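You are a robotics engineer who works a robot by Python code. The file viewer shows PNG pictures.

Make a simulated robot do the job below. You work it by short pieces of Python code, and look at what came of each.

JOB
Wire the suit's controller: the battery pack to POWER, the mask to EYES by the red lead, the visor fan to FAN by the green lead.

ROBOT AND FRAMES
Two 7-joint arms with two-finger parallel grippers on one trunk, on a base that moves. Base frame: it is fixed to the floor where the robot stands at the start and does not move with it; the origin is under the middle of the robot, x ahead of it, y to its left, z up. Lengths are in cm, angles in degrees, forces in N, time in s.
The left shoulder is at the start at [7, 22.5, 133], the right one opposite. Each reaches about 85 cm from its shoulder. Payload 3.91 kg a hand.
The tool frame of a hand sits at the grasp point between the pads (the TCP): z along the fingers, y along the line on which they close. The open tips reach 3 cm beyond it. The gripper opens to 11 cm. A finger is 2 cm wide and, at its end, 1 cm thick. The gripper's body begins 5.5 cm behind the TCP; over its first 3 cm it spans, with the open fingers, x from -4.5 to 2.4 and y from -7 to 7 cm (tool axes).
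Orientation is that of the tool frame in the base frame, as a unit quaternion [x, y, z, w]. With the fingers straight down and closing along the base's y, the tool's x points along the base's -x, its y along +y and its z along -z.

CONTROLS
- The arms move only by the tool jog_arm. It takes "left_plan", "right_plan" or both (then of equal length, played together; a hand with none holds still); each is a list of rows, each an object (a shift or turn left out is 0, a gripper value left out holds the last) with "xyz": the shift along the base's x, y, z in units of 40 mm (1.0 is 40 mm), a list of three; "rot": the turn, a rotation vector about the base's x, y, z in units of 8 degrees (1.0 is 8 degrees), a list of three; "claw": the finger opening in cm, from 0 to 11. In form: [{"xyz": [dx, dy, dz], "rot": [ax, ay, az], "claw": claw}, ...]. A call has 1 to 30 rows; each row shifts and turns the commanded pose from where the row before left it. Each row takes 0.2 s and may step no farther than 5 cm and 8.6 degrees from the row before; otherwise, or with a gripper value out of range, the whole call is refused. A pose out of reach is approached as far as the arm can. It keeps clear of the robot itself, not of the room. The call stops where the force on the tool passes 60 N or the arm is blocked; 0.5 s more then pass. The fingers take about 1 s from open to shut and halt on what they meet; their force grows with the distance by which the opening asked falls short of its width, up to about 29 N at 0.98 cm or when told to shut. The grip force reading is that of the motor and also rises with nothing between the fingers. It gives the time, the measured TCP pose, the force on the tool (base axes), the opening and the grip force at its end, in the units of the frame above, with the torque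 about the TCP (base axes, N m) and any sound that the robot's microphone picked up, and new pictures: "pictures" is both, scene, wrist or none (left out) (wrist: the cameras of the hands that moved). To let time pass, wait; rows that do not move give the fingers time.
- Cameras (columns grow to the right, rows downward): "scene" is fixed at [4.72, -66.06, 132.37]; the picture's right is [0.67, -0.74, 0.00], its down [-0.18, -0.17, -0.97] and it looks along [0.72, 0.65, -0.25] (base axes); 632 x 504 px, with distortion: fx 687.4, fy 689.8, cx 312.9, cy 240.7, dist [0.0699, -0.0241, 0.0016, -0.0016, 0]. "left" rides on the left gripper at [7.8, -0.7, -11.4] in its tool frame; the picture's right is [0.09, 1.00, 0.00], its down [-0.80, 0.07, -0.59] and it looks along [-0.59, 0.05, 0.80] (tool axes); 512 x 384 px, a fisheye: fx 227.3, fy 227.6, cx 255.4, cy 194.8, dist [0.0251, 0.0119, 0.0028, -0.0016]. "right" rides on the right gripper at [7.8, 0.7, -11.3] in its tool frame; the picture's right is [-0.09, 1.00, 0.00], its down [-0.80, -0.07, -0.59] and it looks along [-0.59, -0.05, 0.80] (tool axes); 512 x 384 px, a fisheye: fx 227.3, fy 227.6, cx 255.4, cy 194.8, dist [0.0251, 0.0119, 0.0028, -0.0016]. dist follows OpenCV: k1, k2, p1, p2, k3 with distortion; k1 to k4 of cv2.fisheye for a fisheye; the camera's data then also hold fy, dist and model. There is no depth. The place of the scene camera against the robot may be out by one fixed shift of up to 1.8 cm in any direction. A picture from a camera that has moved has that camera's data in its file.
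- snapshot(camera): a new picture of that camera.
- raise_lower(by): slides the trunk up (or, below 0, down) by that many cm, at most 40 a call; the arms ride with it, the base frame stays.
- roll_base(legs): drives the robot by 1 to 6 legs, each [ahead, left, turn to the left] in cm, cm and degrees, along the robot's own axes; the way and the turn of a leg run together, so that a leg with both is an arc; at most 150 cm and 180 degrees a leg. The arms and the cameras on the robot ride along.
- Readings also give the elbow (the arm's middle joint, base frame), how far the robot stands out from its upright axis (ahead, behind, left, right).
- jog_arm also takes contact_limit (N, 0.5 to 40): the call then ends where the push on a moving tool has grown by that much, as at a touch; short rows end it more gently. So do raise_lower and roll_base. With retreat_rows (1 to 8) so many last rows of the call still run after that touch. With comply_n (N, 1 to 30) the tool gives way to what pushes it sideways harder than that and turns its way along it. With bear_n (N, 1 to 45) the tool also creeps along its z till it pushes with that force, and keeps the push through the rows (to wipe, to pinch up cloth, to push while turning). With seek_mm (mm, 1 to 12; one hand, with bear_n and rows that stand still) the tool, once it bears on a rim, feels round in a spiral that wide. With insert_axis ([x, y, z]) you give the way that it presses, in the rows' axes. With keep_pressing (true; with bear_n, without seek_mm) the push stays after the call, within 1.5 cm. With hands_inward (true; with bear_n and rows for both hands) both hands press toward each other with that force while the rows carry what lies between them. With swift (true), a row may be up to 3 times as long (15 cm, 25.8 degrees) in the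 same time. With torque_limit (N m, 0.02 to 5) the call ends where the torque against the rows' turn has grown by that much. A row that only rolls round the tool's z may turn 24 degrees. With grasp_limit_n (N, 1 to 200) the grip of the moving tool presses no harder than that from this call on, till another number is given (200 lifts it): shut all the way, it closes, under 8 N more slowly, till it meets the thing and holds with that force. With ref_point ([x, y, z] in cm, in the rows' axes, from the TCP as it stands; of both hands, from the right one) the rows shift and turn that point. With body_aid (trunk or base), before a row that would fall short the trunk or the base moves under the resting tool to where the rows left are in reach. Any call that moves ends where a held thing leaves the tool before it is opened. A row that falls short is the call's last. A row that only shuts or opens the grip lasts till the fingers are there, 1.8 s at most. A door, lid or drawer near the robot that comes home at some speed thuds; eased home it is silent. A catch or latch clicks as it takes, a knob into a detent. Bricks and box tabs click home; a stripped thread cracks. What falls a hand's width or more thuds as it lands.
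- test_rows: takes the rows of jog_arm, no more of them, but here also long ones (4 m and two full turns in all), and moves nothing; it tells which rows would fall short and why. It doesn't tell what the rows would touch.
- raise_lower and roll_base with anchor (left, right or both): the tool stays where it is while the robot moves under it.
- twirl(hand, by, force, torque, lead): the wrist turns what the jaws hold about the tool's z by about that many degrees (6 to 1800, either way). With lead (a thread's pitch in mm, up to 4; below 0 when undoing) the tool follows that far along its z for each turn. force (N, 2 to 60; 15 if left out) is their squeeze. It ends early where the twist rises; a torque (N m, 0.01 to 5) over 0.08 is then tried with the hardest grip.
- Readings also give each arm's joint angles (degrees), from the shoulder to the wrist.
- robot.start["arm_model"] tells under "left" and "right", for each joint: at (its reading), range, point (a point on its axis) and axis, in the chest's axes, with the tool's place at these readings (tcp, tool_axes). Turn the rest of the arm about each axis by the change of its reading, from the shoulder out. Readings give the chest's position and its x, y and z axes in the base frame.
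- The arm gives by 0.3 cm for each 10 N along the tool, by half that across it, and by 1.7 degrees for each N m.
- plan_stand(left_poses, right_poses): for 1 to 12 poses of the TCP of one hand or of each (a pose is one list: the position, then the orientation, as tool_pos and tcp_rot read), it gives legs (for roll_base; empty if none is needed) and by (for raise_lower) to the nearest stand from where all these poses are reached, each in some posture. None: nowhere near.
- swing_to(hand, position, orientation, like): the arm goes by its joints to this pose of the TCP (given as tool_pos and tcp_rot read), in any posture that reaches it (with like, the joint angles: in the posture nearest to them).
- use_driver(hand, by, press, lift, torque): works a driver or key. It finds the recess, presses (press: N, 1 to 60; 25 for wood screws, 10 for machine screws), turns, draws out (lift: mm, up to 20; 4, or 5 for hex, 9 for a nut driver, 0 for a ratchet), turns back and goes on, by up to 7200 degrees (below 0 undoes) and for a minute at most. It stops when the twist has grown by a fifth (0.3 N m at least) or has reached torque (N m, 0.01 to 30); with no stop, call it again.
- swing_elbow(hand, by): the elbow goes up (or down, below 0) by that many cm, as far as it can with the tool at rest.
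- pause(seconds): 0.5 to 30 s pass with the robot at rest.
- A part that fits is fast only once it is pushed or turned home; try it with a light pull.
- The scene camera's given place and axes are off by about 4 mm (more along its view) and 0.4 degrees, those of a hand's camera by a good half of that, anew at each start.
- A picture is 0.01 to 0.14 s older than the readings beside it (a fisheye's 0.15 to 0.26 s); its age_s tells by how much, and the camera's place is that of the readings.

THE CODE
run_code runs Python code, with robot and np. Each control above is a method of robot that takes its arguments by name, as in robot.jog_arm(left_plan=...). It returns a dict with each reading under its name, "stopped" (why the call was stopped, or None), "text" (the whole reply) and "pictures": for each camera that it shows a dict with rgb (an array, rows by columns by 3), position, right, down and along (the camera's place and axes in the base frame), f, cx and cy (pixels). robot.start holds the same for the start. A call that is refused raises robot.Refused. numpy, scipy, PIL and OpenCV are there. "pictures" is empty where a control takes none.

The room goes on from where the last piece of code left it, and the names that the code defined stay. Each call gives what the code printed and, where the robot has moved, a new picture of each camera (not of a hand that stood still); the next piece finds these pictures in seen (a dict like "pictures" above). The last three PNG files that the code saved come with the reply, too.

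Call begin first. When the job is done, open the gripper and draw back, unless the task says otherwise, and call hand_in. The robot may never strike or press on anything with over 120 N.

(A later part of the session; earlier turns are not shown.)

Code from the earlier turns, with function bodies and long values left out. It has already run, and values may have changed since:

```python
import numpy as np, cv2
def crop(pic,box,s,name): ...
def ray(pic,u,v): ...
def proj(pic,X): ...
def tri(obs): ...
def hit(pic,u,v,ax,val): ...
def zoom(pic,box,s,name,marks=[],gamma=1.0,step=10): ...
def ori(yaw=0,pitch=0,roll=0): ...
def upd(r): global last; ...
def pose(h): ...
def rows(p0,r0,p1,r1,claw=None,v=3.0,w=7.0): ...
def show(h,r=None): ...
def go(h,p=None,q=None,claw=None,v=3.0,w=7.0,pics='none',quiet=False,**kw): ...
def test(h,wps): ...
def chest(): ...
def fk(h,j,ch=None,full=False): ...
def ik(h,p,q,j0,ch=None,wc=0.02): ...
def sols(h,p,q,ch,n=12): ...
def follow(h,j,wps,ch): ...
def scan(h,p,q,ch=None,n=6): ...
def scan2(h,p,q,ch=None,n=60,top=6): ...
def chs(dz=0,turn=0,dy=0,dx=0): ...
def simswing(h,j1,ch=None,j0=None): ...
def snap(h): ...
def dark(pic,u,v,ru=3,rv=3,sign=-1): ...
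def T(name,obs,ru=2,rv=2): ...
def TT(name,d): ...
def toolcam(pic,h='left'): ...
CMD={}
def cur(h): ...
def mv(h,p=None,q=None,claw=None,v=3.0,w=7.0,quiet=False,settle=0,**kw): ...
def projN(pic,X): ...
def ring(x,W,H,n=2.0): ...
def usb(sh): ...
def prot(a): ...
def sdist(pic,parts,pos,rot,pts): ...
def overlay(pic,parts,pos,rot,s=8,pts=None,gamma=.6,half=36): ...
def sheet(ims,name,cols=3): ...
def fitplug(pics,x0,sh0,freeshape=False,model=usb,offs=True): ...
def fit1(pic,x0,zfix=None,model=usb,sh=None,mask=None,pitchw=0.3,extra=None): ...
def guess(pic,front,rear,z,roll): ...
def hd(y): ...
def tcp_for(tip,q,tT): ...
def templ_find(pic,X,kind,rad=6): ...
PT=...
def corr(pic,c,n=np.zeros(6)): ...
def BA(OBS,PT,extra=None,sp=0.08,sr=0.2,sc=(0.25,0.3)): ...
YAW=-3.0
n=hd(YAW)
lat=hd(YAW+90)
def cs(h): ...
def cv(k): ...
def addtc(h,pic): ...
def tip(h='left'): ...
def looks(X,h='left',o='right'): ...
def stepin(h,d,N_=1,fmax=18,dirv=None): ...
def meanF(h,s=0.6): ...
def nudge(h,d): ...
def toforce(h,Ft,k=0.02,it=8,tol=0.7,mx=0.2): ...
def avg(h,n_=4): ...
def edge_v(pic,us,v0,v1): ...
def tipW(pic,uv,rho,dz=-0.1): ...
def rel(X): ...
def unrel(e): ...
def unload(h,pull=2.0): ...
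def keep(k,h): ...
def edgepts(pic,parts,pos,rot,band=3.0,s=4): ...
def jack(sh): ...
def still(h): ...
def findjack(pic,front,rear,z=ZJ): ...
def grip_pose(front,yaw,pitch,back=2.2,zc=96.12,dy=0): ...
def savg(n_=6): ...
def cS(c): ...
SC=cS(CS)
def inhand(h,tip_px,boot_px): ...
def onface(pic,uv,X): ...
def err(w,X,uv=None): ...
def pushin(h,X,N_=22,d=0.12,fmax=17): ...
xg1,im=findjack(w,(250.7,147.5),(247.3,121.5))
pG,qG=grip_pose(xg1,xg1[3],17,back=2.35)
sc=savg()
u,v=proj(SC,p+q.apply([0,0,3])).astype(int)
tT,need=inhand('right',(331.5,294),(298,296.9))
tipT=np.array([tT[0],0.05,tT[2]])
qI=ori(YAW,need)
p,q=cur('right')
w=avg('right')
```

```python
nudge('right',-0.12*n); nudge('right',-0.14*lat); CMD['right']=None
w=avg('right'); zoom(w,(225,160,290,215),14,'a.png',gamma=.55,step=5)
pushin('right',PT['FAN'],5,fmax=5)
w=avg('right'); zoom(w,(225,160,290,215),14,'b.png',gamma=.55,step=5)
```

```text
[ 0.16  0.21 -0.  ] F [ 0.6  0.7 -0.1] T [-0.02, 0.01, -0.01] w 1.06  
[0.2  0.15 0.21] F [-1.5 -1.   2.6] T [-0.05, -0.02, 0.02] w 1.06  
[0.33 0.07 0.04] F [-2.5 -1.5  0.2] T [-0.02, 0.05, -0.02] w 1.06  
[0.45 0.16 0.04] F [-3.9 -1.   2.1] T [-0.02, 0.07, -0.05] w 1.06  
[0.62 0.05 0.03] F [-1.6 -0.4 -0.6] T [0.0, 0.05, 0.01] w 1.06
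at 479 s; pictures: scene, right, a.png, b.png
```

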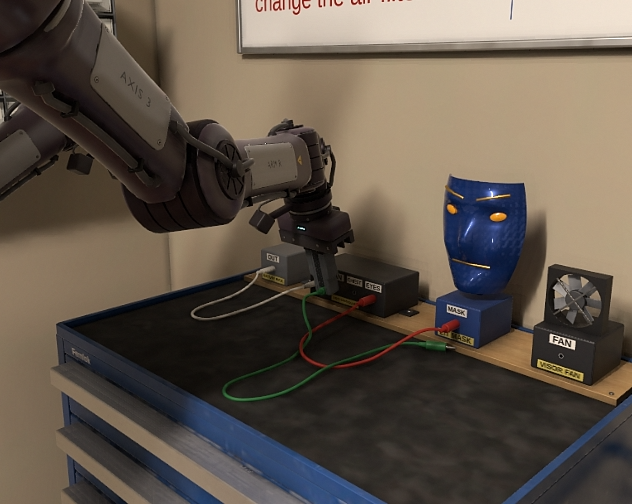

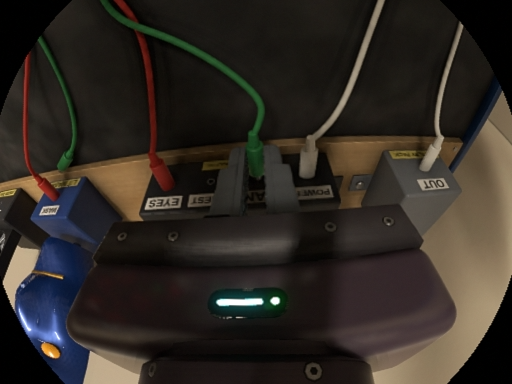

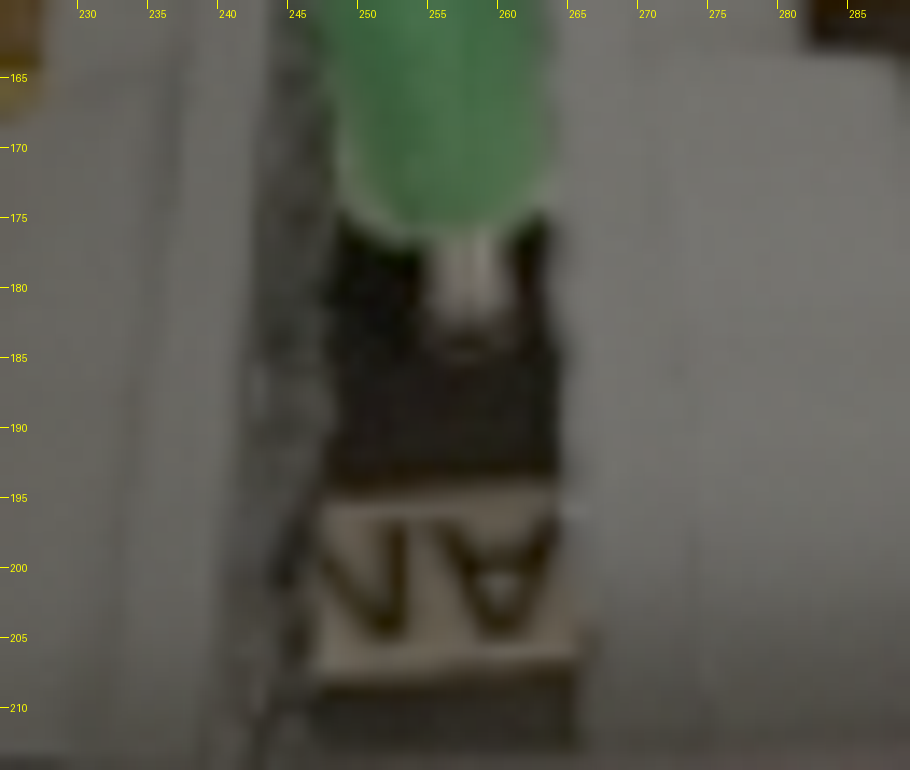

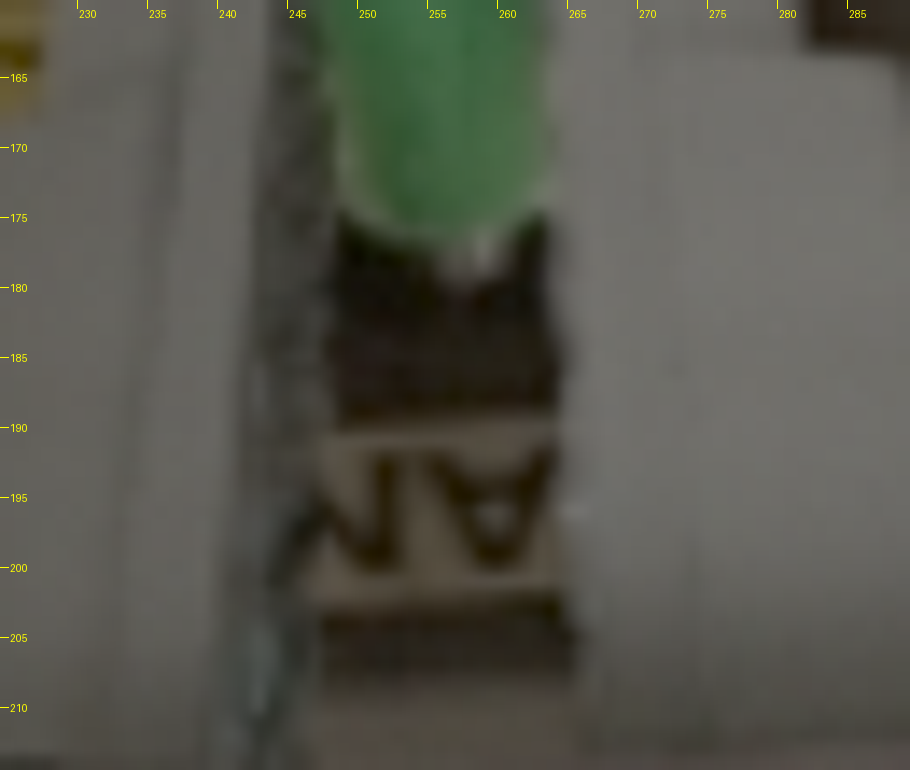

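```python
pushin('right',PT['FAN'],16)
w=avg('right'); zoom(w,(220,135,295,215),12,'a.png',gamma=.55,step=5)
```

```text
[ 0.7   0.02 -0.01] F [-3.   0.2 -0.7] T [0.04, 0.08, -0.02] w 1.06  
[ 0.73  0.02 -0.  ] F [-2.4  1.  -1.7] T [0.07, 0.13, 0.01] w 1.06  
[ 0.84  0.07 -0.02] F [-7.6  1.   0.5] T [-0.01, 0.11, 0.03] w 1.06  
[ 0.89  0.05 -0.02] F [-6.4  0.8  1.7] T [0.01, 0.15, -0.03] w 1.06  
[0.98 0.01 0.  ] F [-8.7  1.3  0.9] T [0.04, 0.17, 0.05] w 1.06  
[ 1.01  0.02 -0.  ] F [-10.3   2.2   2.7] T [0.03, 0.16, 0.07] w 1.06  
[1.4  0.16 0.07] F [-8.5  1.3  0.9] T [-0.02, 0.16, 0.01] w 1.06  
[ 1.38 -0.01 -0.06] F [-7.7  1.5  1.8] T [0.02, 0.14, 0.0] w 1.06  
[ 1.42 -0.   -0.06] F [-10.5   0.8   0.2] T [0.04, 0.24, 0.0] w 1.06  
[1.37 0.05 0.  ] F [-14.    1.4   1. ] T [0.02, 0.31, 0.0] w 1.06  
[1.38 0.05 0.  ] F [-14.7   1.1   0.6] T [0.07, 0.3, 0.0] w 1.06  
[1.38 0.05 0.  ] F [-17.7   0.8   1.5] T [0.02, 0.32, 0.01] w 1.06
at 490 s; pictures: scene, right, a.png
```

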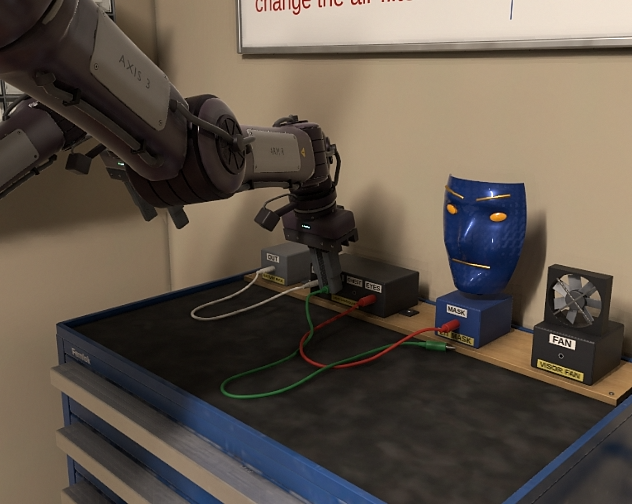

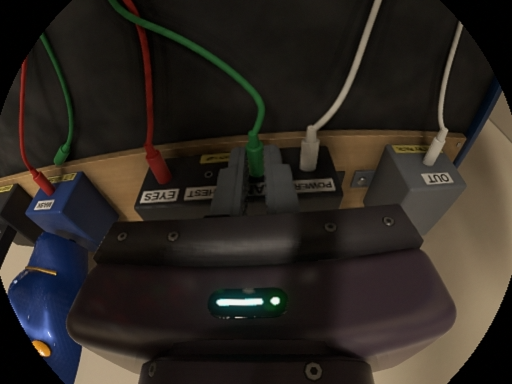

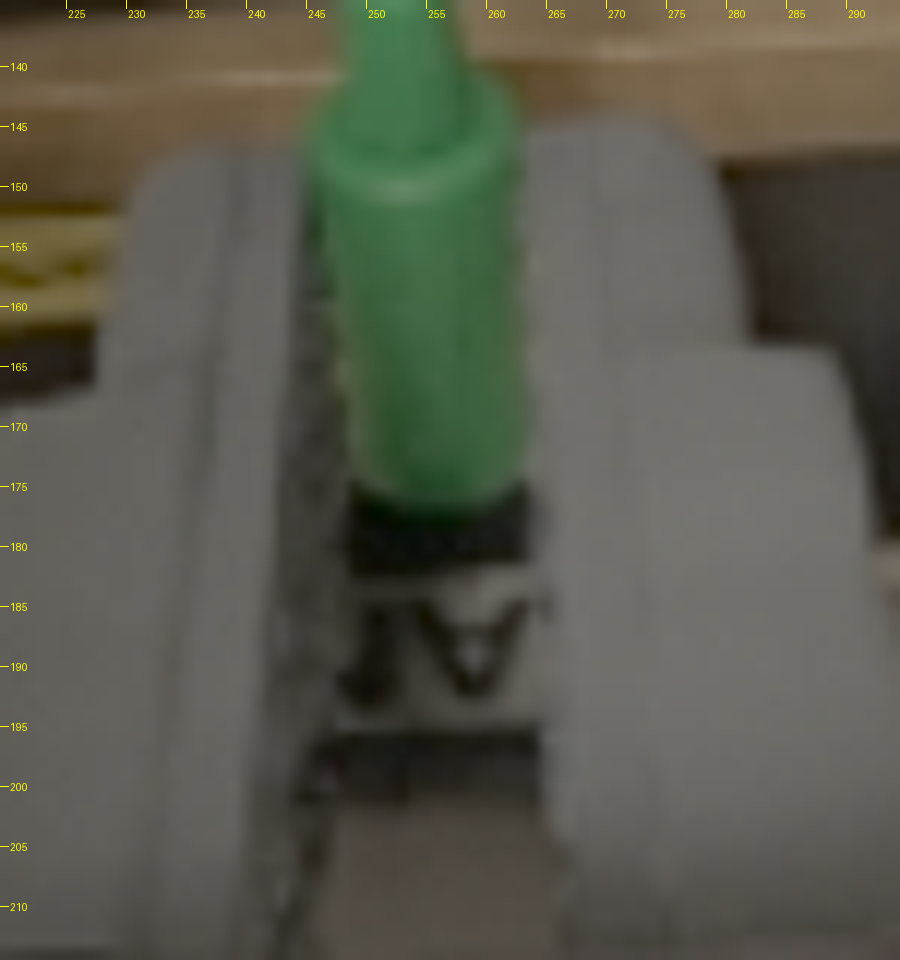

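```python
unload('right')
mv('right',claw=2.4,settle=4)
p,q=cur('right'); mv('right',p+[-1.2,0,4],q,v=1)
w=still('right'); zoom(w,(130,100,350,200),6,'a.png',gamma=.6)
mv('right',(72,-15,106),ori(-10,10),v=2,claw=7,settle=3)
w=still('right'); keep('R9','right'); zoom(w,(100,20,400,220),4,'b.png',gamma=.7)
sc=savg(3); zoom(sc,(290,260,490,390),6,'c.png',gamma=.6)
```

```text
tip [83.99 -1.08 99.63] F [-17.5   0.7   1. ]
   tip [83.99 -1.07 99.62] F [-12.9  -0.1   0.7]
   tip [83.98 -1.08 99.62] F [-7.7  2.3 -1.5]
   tip [83.99 -1.08 99.64] F [-2.1  1.5 -2.4]
   tip [83.97 -1.09 99.63] F [ 2.3  0.9 -3.1]
   tip [83.98 -1.08 99.64] F [-2.2  2.5 -2.2]
right t 500.1 pos [ 80.71  -0.97 102.4 ] yaw/pitch/roll [-2.9  15.4  -0.07] F [0.2, -0.3, -0.4] T [-0.03, 0.0, 0.01] w 2.37 gf 0.0 J [48.9, -10.4, -23.8, 39.8, -14.5, -74.3, 42.3] stop None
right t 502.2 pos [ 79.44  -0.82 106.44] yaw/pitch/roll [-3.03 15.29 -0.17] F [-0.2, 0.2, -0.2] T [0.0, 0.0, -0.01] w 2.37 gf 0.1 J [45.8, -9.9, -21.9, 51.1, -16.5, -82.8, 43.1] stop None
right t 504.9 pos [ 71.89 -15.05 106.08] yaw/pitch/roll [-9.81 10.27 -0.16] F [0.7, -0.7, -0.3] T [-0.01, 0.02, -0.01] w 6.99 gf 0.0 J [25.5, -2.8, -5.2, 82.3, -22.3, -98.6, 37.7] stop None
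at 505 s; pictures: scene, right, a.png, b.png, c.png
```

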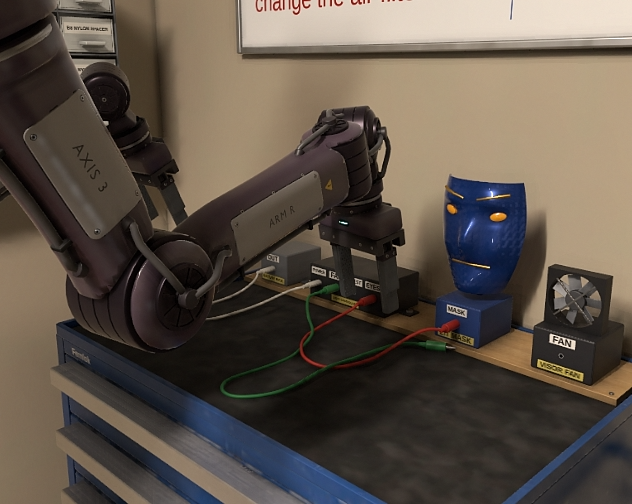

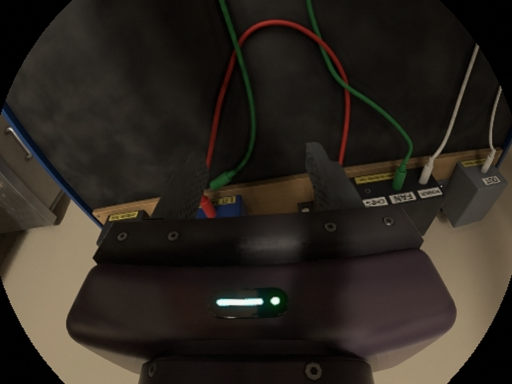

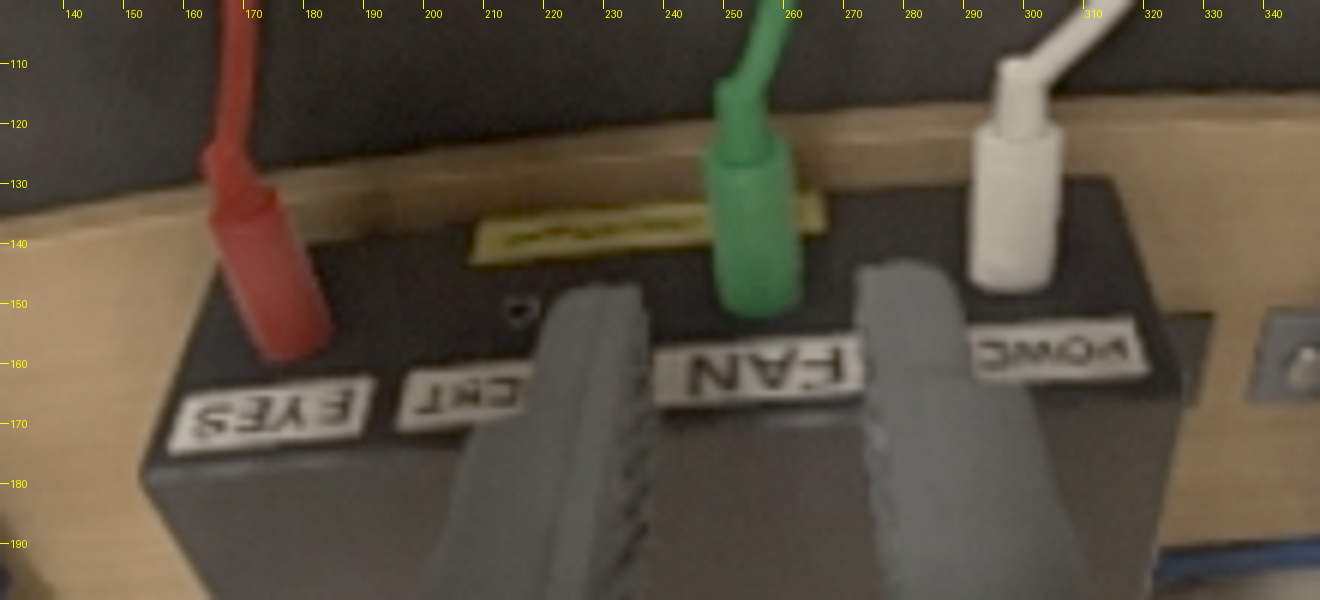

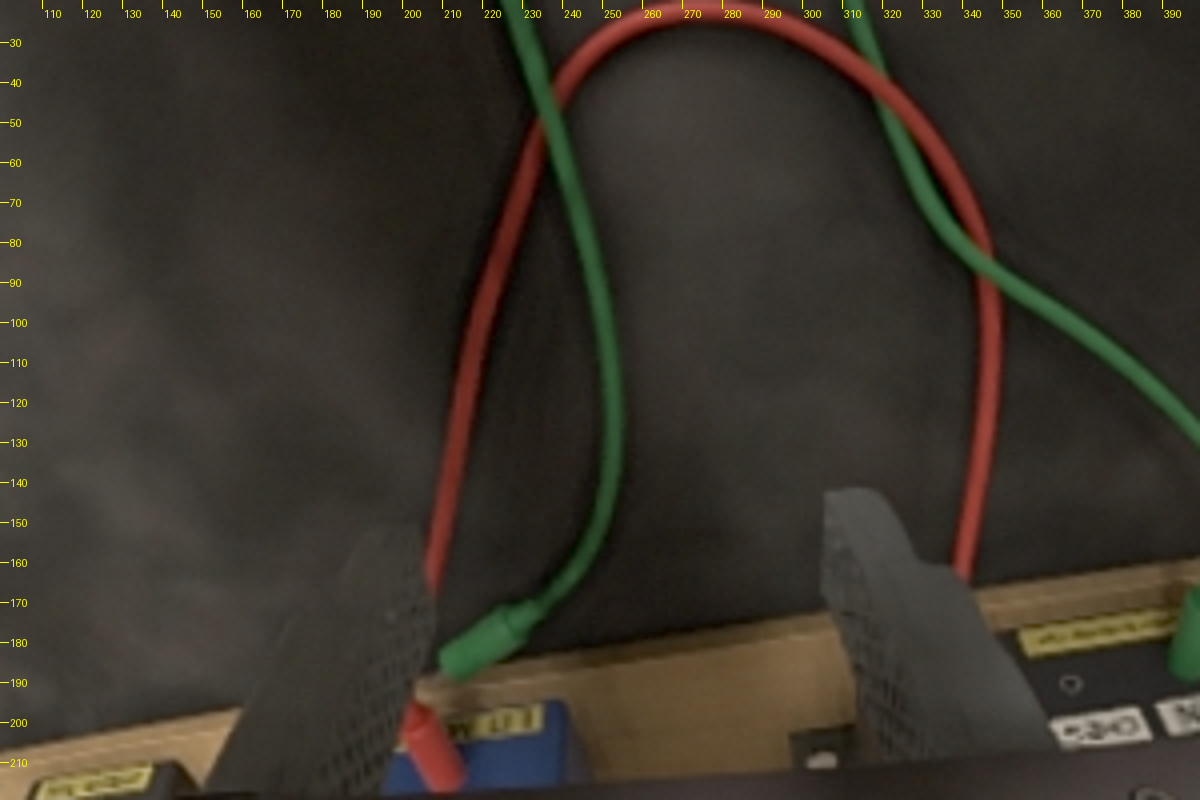

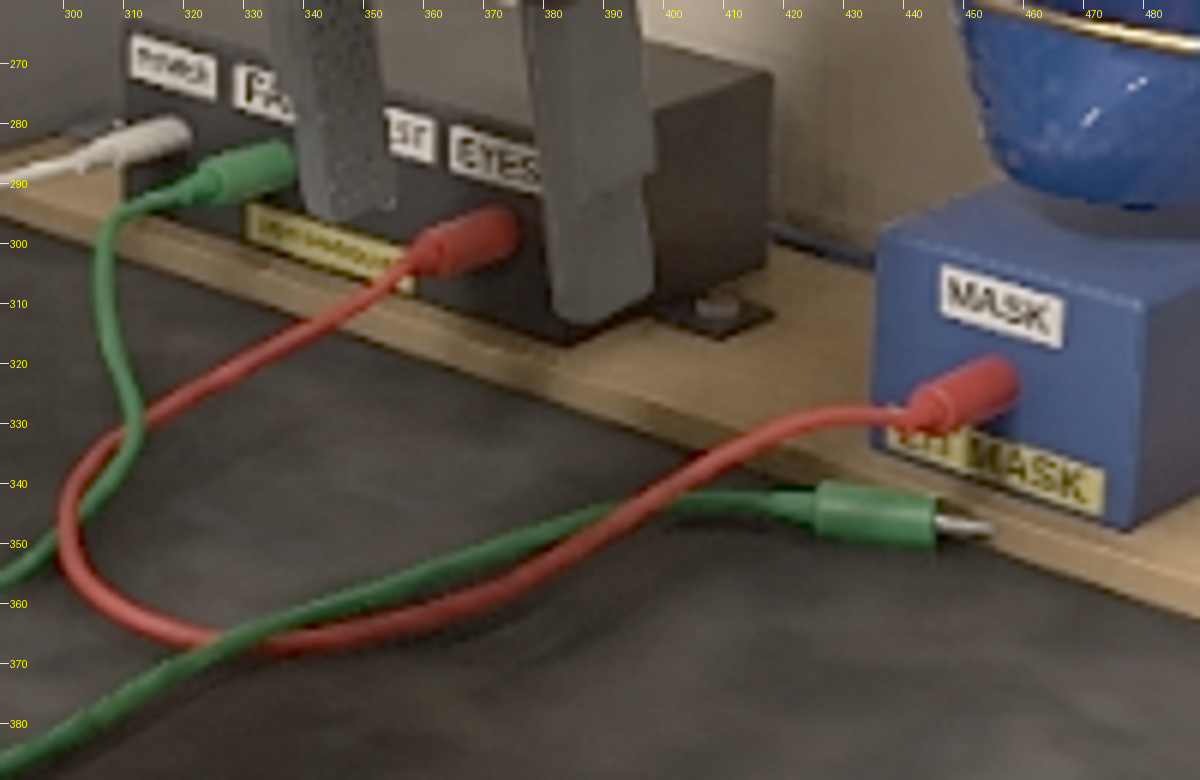

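```python
c=hit(w,249.3,152,2,96.3); c2=hit(w,251.5,142,2,96.3); c3=hit(w,245,161,2,96.3); yw=np.degrees(np.arctan2(*(c3-c2)[1::-1])); print(c,yw)
xg2,im=findjack(w,(212.5,185),(226.5,176.5))
qP=ori(yw,8); pP=np.r_[c[:2],96.1]-qP.apply([0.4,0,3]); pP[2]=99.2; print(pP)
mv('right',pP+[0,0,2.5],qP,claw=1.6,v=1.5,settle=4)
r=mv('right',pP,qP,v=0.25,contact_limit=2.5,settle=2)
w=still('right'); zoom(w,(170,100,330,215),7,'a.png',gamma=.7)
```

```text
[ 76.73 -16.88  96.3 ] -31.293087046753453
fit [ 80.32 -22.62  96.62 -77.59  23.21  -0.  ] med 0.26 227
[ 76.71 -16.87  99.2 ]
right t 507.4 pos [ 76.74 -16.94 101.8 ] yaw/pitch/roll [-31.46   7.92  -0.63] F [0.8, -0.3, -0.1] T [0.0, -0.01, 0.01] w 1.57 gf 0.1 J [36.0, -0.2, -9.7, 60.8, -10.1, -90.3, 50.0] stop None
right t 510.0 pos [ 76.65 -16.81  99.37] yaw/pitch/roll [-31.45   8.    -0.49] F [0.3, -0.1, 0.3] T [-0.01, 0.01, 0.03] w 1.57 gf 0.0 J [35.8, 0.0, -10.7, 57.1, -9.4, -86.4, 50.0] stop None
at 511 s; pictures: scene, right, a.png
```

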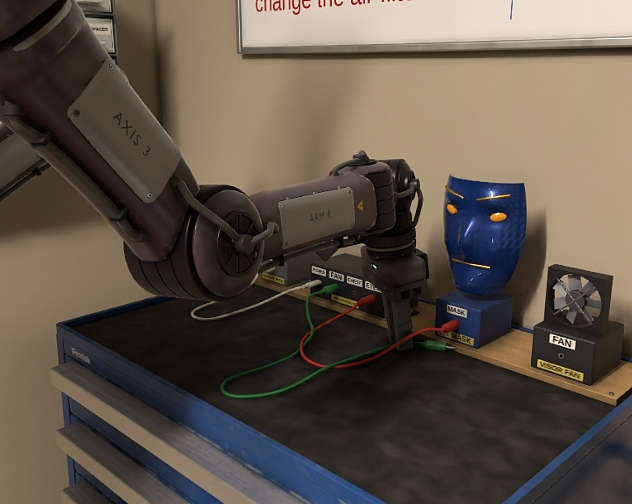

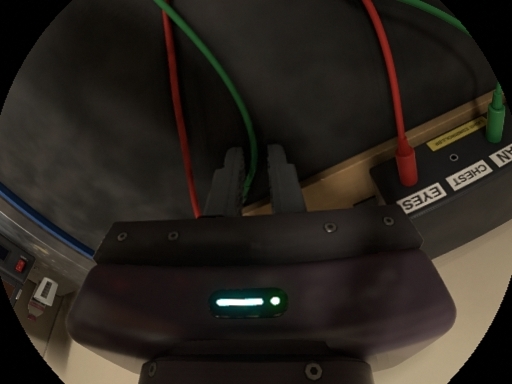

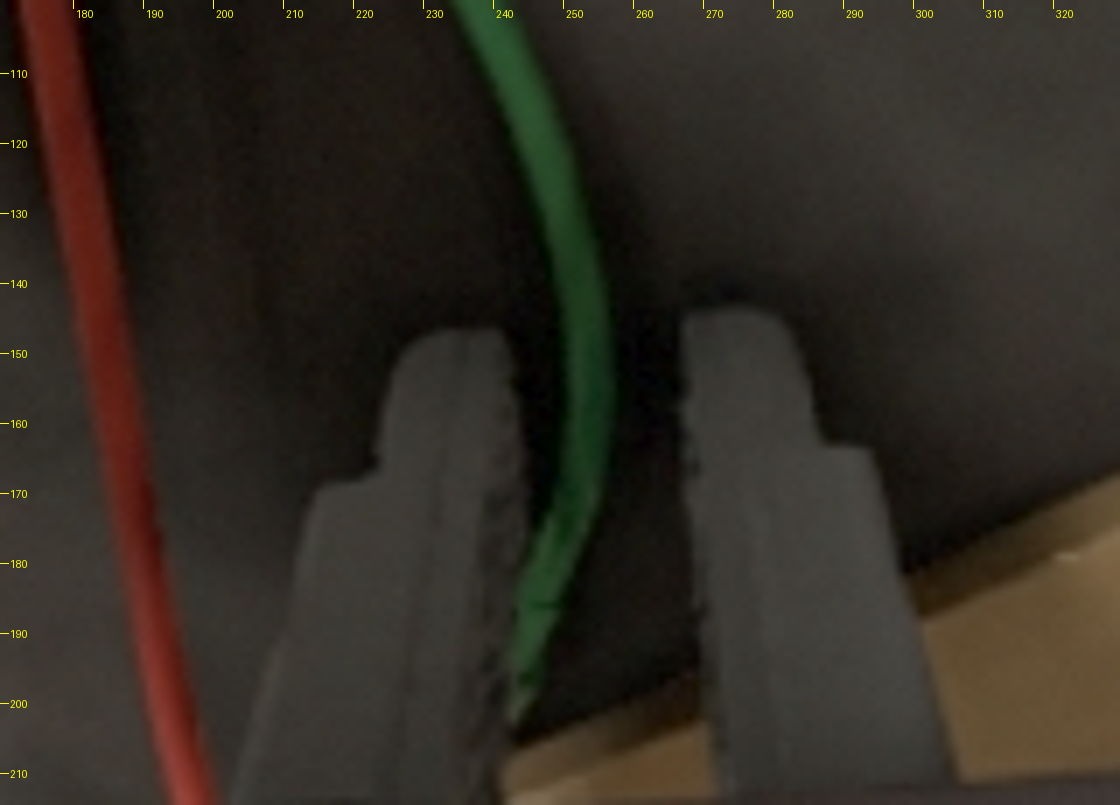

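```python
p,q=cur('right'); r=mv('right',p+[0,0,-0.35],q,v=0.08,contact_limit=2)
if r['stopped']: nudge('right',[0,0,0.05]); CMD['right']=None
mv('right',claw=0.8,settle=2); mv('right',claw=0.12,settle=4)
p,q=cur('right'); mv('right',p+[-0.3,0.3,0.3],q,v=0.3)
r=mv('right',[71.3,-12.6,99.5],ori(-25,8),v=0.35,contact_limit=4)
mv('right',claw=1.6,settle=3)
p,q=cur('right'); mv('right',p+[0,0,3.5],q,v=1)
mv('right',(73,-15.5,104),ori(-45,15),claw=6,settle=3)
w=still('right'); zoom(w,(130,40,380,215),5,'a.png',gamma=.7)
```

```text
right t 512.3 pos [ 76.81 -16.81  99.1 ] yaw/pitch/roll [-31.45   8.    -0.49] F [-0.5, 0.4, -0.6] T [-0.02, 0.02, 0.0] w 1.57 gf 0.1 J [35.9, 0.0, -10.8, 56.7, -9.3, -86.0, 50.0] stop stopped in row 5 (right hand): the force on the tool changed by as much as was asked; the commanded pose now lies on the row's line, as far along as the tool got
   >> stopped in row 5 (right hand): the force on the tool changed by as much as was asked; the commanded pose now lies on the row's line, as far along as the tool got
right t 514.3 pos [ 76.79 -16.82  99.13] yaw/pitch/roll [-31.46   7.92  -0.63] F [0.5, 0.3, 0.9] T [-0.03, 0.01, -0.03] w 0.83 gf 0.0 J [35.9, 0.0, -10.8, 56.8, -9.3, -86.2, 50.0] stop None
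right t 515.7 pos [ 76.78 -16.82  99.13] yaw/pitch/roll [-31.53   8.13  -0.09] F [0.5, 0.7, -0.7] T [0.0, 0.04, -0.01] w 0.31 gf 29.2 J [35.5, 0.0, -10.5, 57.3, -9.4, -86.0, 50.0] stop None
right t 516.4 pos [ 76.56 -16.67  99.51] yaw/pitch/roll [-31.53   8.13  -0.09] F [0.3, 1.6, 0.1] T [-0.02, 0.01, -0.03] w 0.31 gf 28.6 J [34.9, -0.1, -10.6, 58.8, -9.4, -86.8, 50.1] stop None
right t 520.8 pos [ 71.39 -12.64  99.33] yaw/pitch/roll [-25.27   7.79  -0.14] F [-0.5, 1.0, 0.3] T [0.0, -0.01, 0.01] w 0.31 gf 29.0 J [25.1, -1.2, -13.9, 72.8, -10.9, -91.1, 49.7] stop None
right t 522.3 pos [ 71.37 -12.59  99.38] yaw/pitch/roll [-24.77   8.08   0.13] F [0.5, 0.6, -0.1] T [-0.01, -0.04, -0.04] w 1.59 gf 0.1 J [24.9, -1.2, -13.8, 73.1, -11.1, -91.1, 49.5] stop None
right t 523.6 pos [ 71.33 -12.64 102.82] yaw/pitch/roll [-24.77   8.08   0.13] F [-0.4, 0.1, 0.5] T [-0.04, 0.02, -0.01] w 1.59 gf 0.0 J [25.4, -2.0, -12.4, 77.6, -11.3, -96.3, 48.6] stop None
right t 525.2 pos [ 73.15 -15.63 103.89] yaw/pitch/roll [-44.93  14.86   0.17] F [-0.7, -0.3, 0.5] T [0.01, 0.03, 0.0] w 5.97 gf 0.0 J [28.5, 4.1, -20.7, 76.8, -0.8, -95.3, 63.4] stop None
at 526 s; pictures: scene, right, a.png
```

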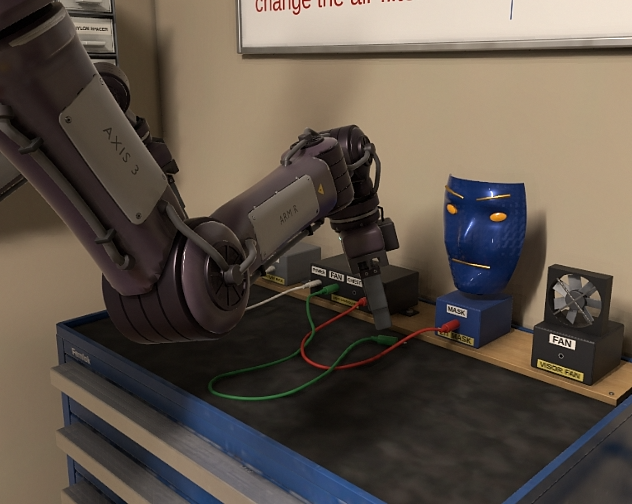

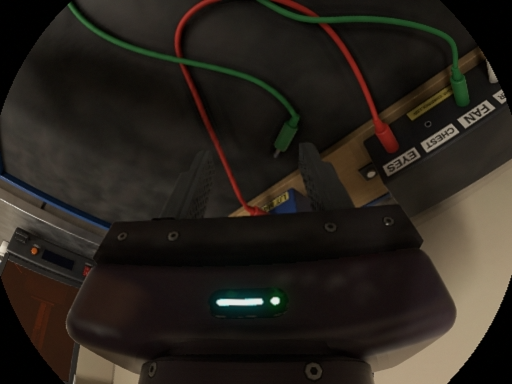

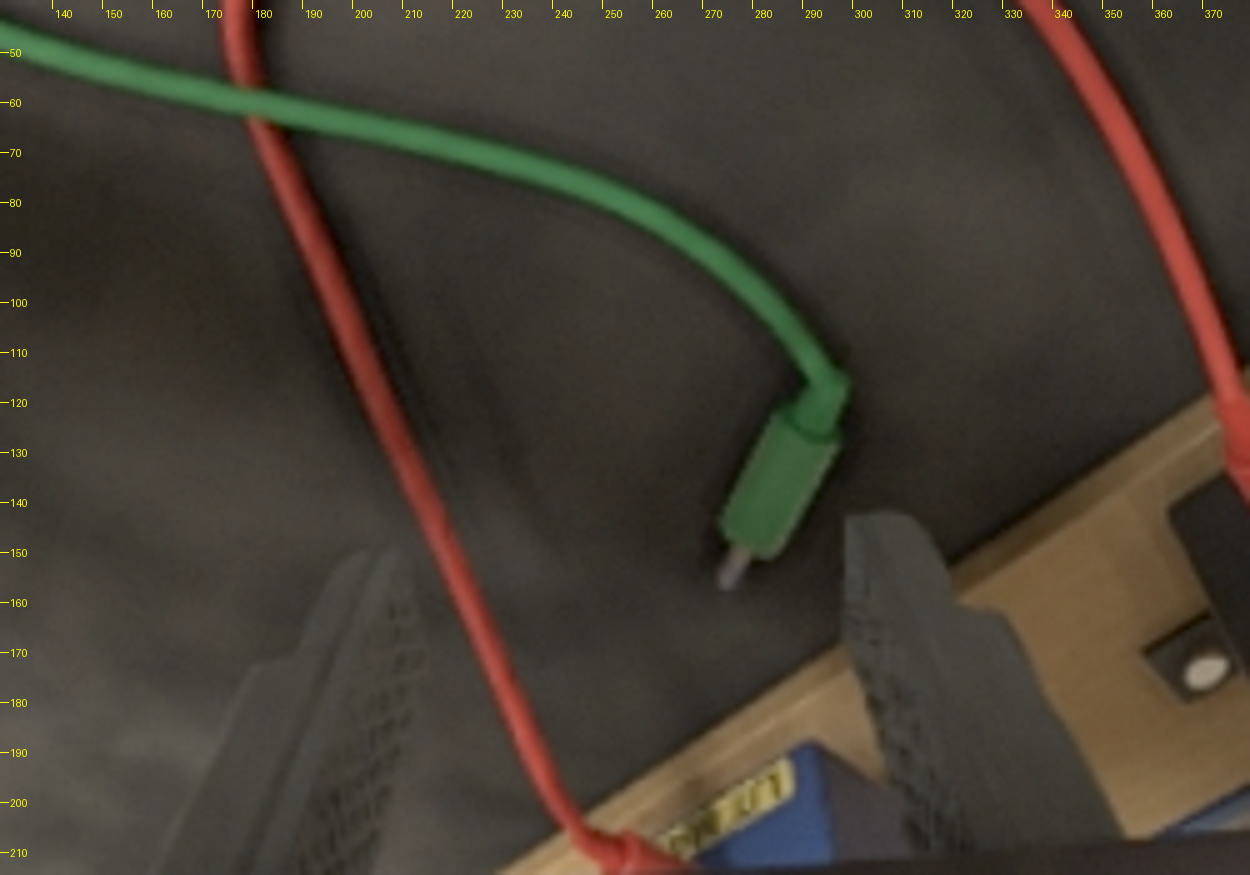

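```python
xg2,im=findjack(w,(279.5,146),(291.5,123.5))
pG,qG=grip_pose(xg2,xg2[3],22,back=2.35); print(pG)
t=test('right',[(pG+[0,0,2.5],qG),(pG,qG),(pG+[-1,0,5],qG),((72,-24,105),ori(-50,22)),((73,-35,103),ori(-15,22)),((78.5,-37.3,102.3),ori(-3,22))])
mv('right',pG+[0,0,2.5],qG,claw=2.6,v=1.5,settle=3)
w=still('right'); xg2,im=findjack(w,proj(w,xg2[:3]),proj(w,xg2[:3]-2.5*hd(xg2[3]))); im.save('b.png')
pG,qG=grip_pose(xg2,xg2[3],22,back=2.35); print(pG)
mv('right',pG+[0,0,2.0],qG,settle=1)
r=mv('right',pG,qG,v=0.25,contact_limit=2.5,settle=2)
w=still('right'); zoom(w,(200,115,310,205),8,'a.png',gamma=.7)
```

```text
fit [ 77.15 -16.42  96.63 -68.24  -0.23  -0.03] med 0.17 277
[ 76.2  -14.06  99.28]
7 every row is in reach
right t 527.2 pos [ 76.42 -14.01 101.59] yaw/pitch/roll [-68.18  22.07  -0.1 ] F [-0.3, -0.6, -0.7] T [0.02, 0.01, -0.01] w 2.58 gf 0.0 J [40.6, 1.2, -34.8, 55.7, 12.4, -92.4, 82.8] stop None
fit [ 77.26 -16.58  96.61 -68.26  -0.45   0.  ] med 0.16 239
[ 76.32 -14.22  99.28]
right t 528.2 pos [ 76.57 -14.13 101.06] yaw/pitch/roll [-68.02  22.06  -0.13] F [0.7, -0.3, -0.4] T [0.01, 0.0, -0.02] w 2.58 gf 0.0 J [40.8, 1.0, -34.5, 54.5, 12.2, -91.4, 82.7] stop None
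right t 530.4 pos [ 76.41 -14.23  99.12] yaw/pitch/roll [-68.18  22.07  -0.1 ] F [0.6, 0.3, 0.2] T [-0.04, 0.01, -0.03] w 2.57 gf 0.0 J [40.5, 0.2, -34.5, 51.2, 12.4, -88.3, 83.0] stop None
at 531 s; pictures: scene, right, b.png, a.png
```

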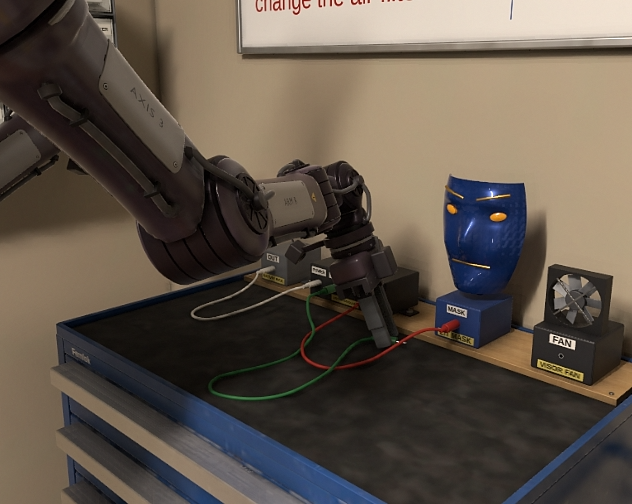

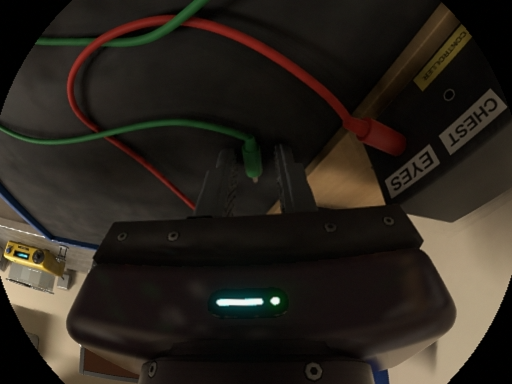

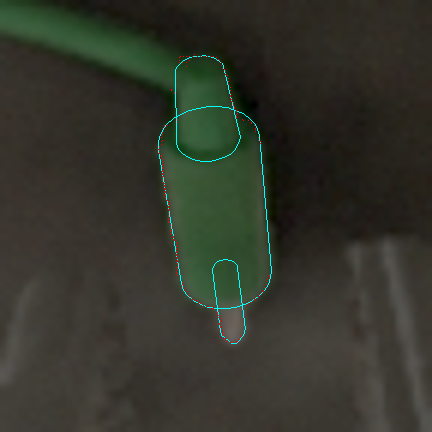

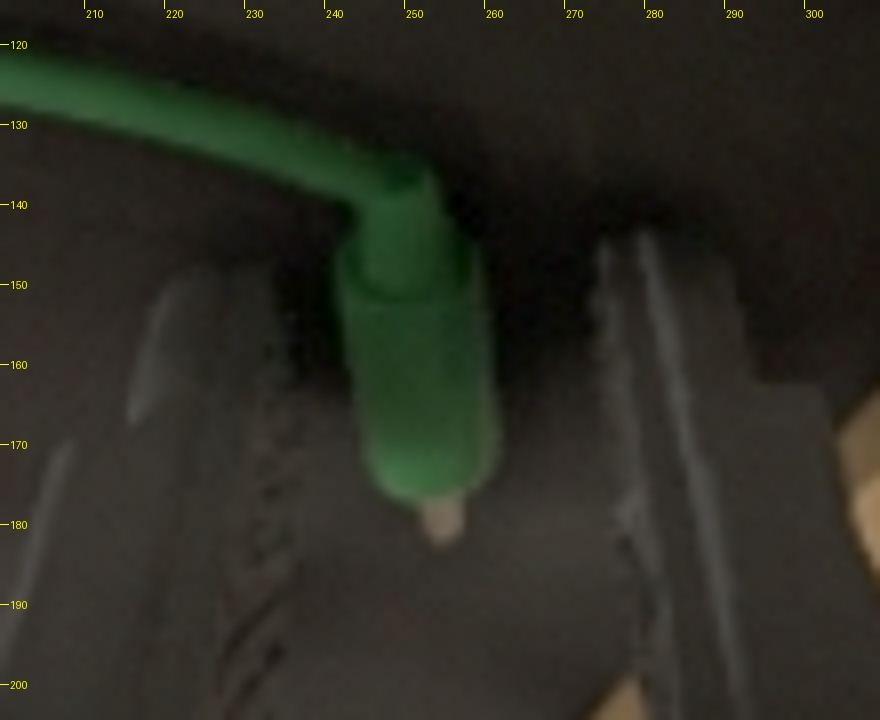

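```python
p,q=cur('right'); mv('right',p+q.apply([0,-0.17,0])-0.1*hd(-68),q,settle=1)
mv('right',claw=0,settle=3,grasp_limit_n=7); mv('right',claw=0,settle=3,grasp_limit_n=200)
p,q=cur('right'); mv('right',p+[-1.5,0,3],q,v=0.8); mv('right',p+[-3.5,-1,5.5],q,v=0.8)
mv('right',(71.5,-24,105),ori(-55,22),v=0.8,w=4)
mv('right',(72,-31,103),ori(-58,22),v=0.8,w=4,settle=2)
w=still('right'); sc=savg(); p,q=pose('right'); u,v=proj(SC,p+q.apply([0,0,3])).astype(int); zoom(sc,(u-30,v-18,u+30,v+18),20,'b.png',gamma=.6,step=5)
zoom(w,(200,115,310,205),8,'c.png',gamma=.6)
```

```text
right t 531.4 pos [ 76.22 -14.16  99.14] yaw/pitch/roll [-68.    22.    -0.04] F [-0.7, 0.3, -0.3] T [0.02, 0.01, -0.01] w 2.6 gf 0.1 J [39.9, 0.5, -34.8, 52.3, 12.6, -88.7, 83.0] stop None
right t 533.8 pos [ 76.26 -14.21  99.12] yaw/pitch/roll [-68.    22.    -0.04] F [0.1, 0.2, 0.3] T [-0.02, 0.01, 0.02] w 1.13 gf 11.2 J [39.9, 0.5, -34.5, 52.2, 12.6, -88.6, 82.9] stop None
right t 534.9 pos [ 76.24 -14.16  99.12] yaw/pitch/roll [-68.1   21.98  -0.18] F [-0.6, -0.6, -0.1] T [-0.01, -0.03, 0.03] w 1.07 gf 28.7 J [40.0, 0.4, -34.6, 52.1, 12.6, -88.7, 82.9] stop None
right t 536.4 pos [ 74.61 -14.18 102.23] yaw/pitch/roll [-68.12  21.8   -0.15] F [0.0, -0.2, 0.1] T [0.0, 0.04, -0.01] w 1.07 gf 29.2 J [37.5, 3.6, -35.7, 62.9, 13.8, -95.8, 82.1] stop None
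right t 538.0 pos [ 72.78 -15.17 104.7 ] yaw/pitch/roll [-68.12  21.8   -0.15] F [0.7, 0.0, 0.3] T [0.02, 0.05, -0.03] w 1.07 gf 28.7 J [34.8, 7.3, -35.9, 72.7, 14.4, -101.4, 81.3] stop None
right t 541.0 pos [ 71.4  -23.89 105.  ] yaw/pitch/roll [-54.99  21.92  -0.16] F [1.0, 0.6, 0.3] T [-0.01, -0.03, -0.02] w 1.07 gf 29.1 J [24.4, 14.8, -22.9, 85.3, 7.7, -96.7, 65.1] stop None
right t 544.3 pos [ 72.13 -30.99 102.87] yaw/pitch/roll [-57.89  22.04  -0.06] F [0.5, -0.8, 1.0] T [-0.01, -0.05, -0.02] w 1.07 gf 28.7 J [22.7, 16.5, -14.6, 81.1, 6.9, -91.3, 60.6] stop None
at 545 s; pictures: scene, right, b.png, c.png
```

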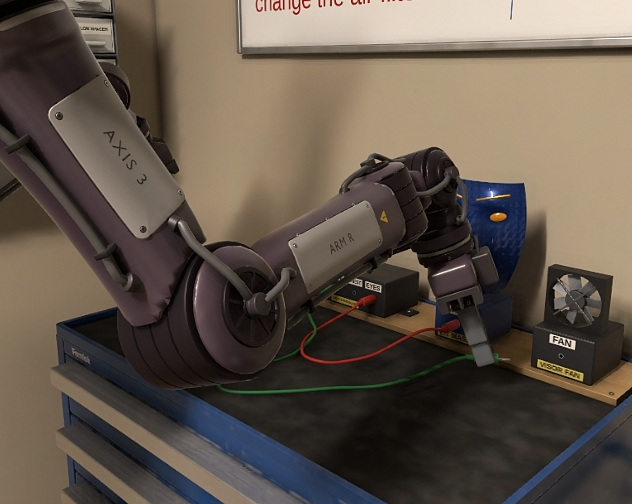

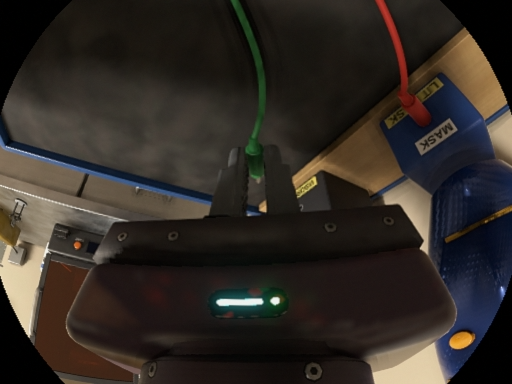

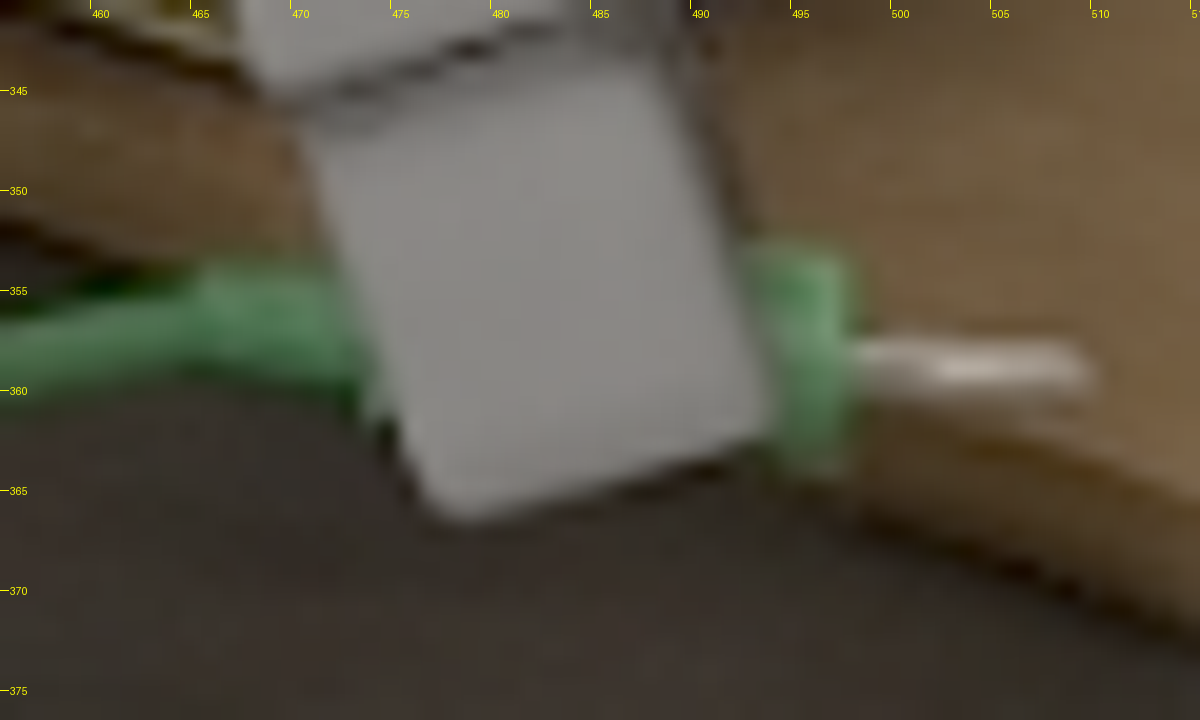

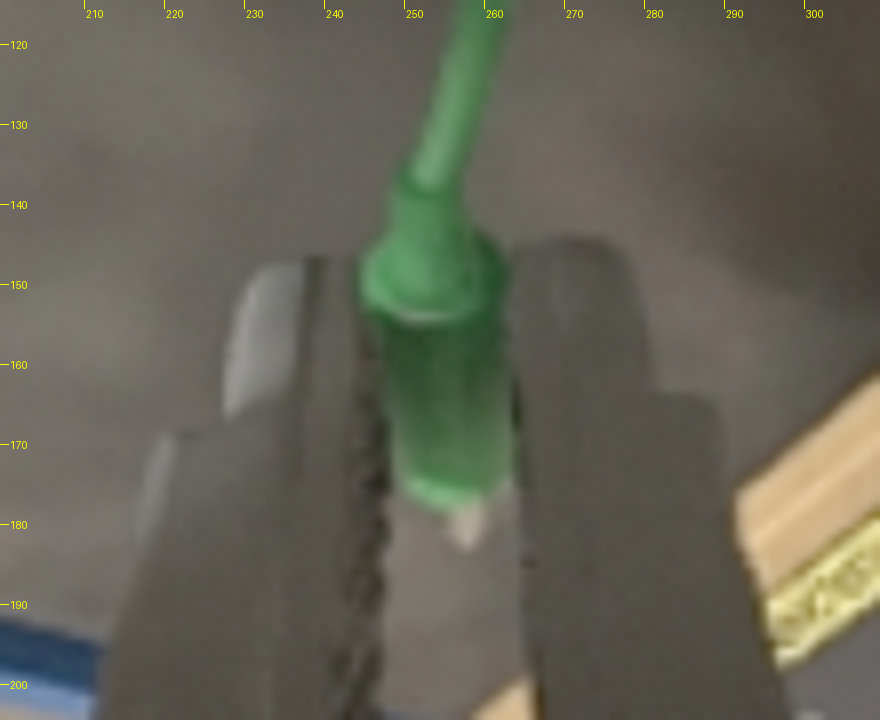

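```python
tT,need=inhand('right',(510.3,359.3),(465.3,356.4))
tipT=np.array([tT[0],0.05,tT[2]]); qI=ori(YAW,need)
mv('right',tcp_for(PT['VF']-3.5*n,qI,tipT),qI,v=0.8,w=4)
r=mv('right',tcp_for(PT['VF']-0.8*n,qI,tipT),qI,v=0.3,contact_limit=3,settle=2)
upd(robot.pause(seconds=.5)); w=avg('right'); zoom(w,(225,160,290,215),14,'a.png',[PT['VF']],gamma=.55,step=5)
print(rel(tip('right')-PT['VF']))
```

```text
tip [-2.5  -0.    3.71] boot [ 2.15 -0.    1.9 ] len 4.992462163608063 hand pitch for level 21.258649454752142
right t 547.9 pos [ 74.03 -37.05 102.27] yaw/pitch/roll [-3.1  21.44  0.24] F [-0.9, -0.4, -0.1] T [-0.02, -0.01, -0.04] w 1.07 gf 29.0 J [23.3, 9.6, 19.7, 75.7, -37.6, -77.7, 19.9] stop None
right t 550.4 pos [ 76.59 -36.9  102.12] yaw/pitch/roll [-3.24 21.45  0.15] F [-0.3, 0.1, -0.4] T [0.04, 0.0, -0.01] w 1.07 gf 28.6 J [28.0, 11.8, 15.8, 68.3, -34.2, -74.9, 19.2] stop None
[-0.54  0.2  -0.12]
at 551 s; pictures: scene, right, a.png
```

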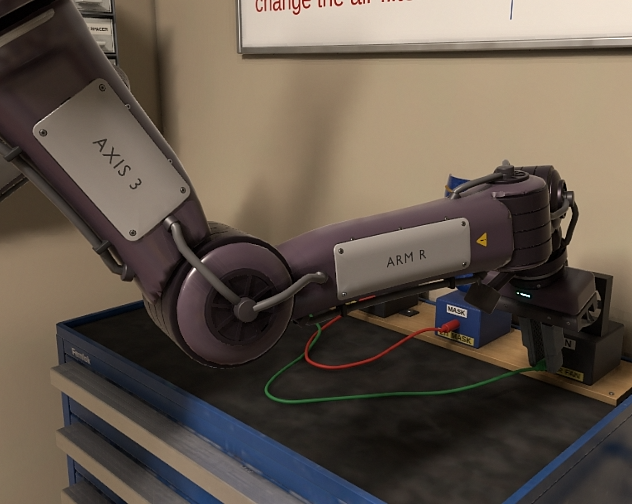

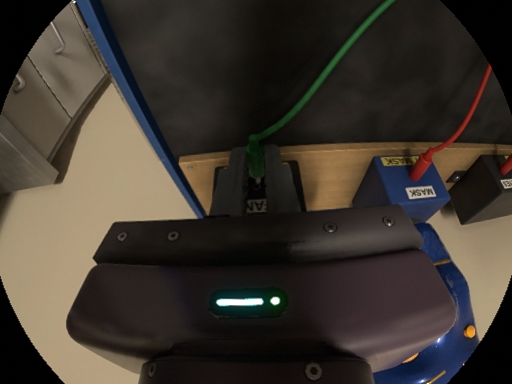

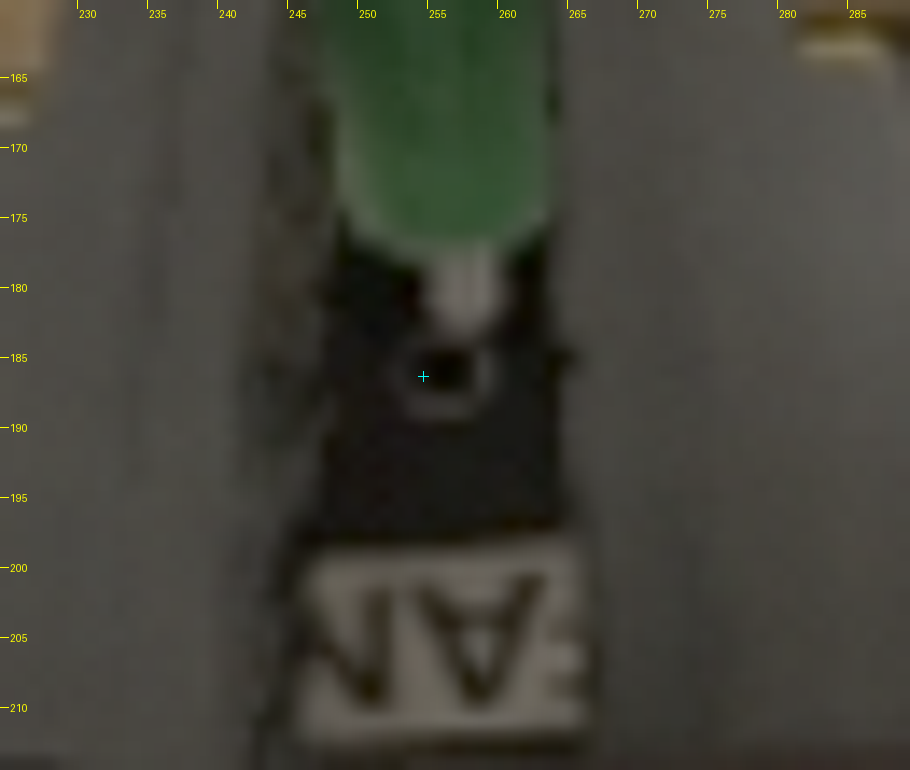

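```python
p,q=cur('right'); mv('right',p-0.14*lat,q,settle=2)
p,q=cur('right'); r=mv('right',p+1.2*n,q,v=0.06,contact_limit=2.5); print(rel(tip('right')-PT['VF']))
w=avg('right'); zoom(w,(225,160,290,215),14,'b.png',gamma=.55,step=5)
```

```text
right t 551.6 pos [ 76.66 -37.03 102.2 ] yaw/pitch/roll [-3.24 21.45  0.15] F [0.1, 0.8, 0.1] T [-0.03, 0.01, 0.0] w 1.07 gf 28.6 J [28.0, 11.8, 16.0, 68.3, -34.3, -75.0, 19.2] stop None
right t 555.5 pos [ 77.24 -37.11 102.27] yaw/pitch/roll [-3.1  21.44  0.24] F [-0.2, -0.3, -0.8] T [0.0, -0.06, 0.02] w 1.07 gf 28.4 J [29.6, 12.4, 15.1, 65.9, -33.5, -74.0, 18.7] stop stopped in row 17 (right hand): the force on the tool changed by as much as was asked; the commanded pose now lies on the row's line, as far along as the tool got
   >> stopped in row 17 (right hand): the force on the tool changed by as much as was asked; the commanded pose now lies on the row's line, as far along as the tool got
[0.13 0.03 0.03]
at 556 s; pictures: scene, right, b.png
```

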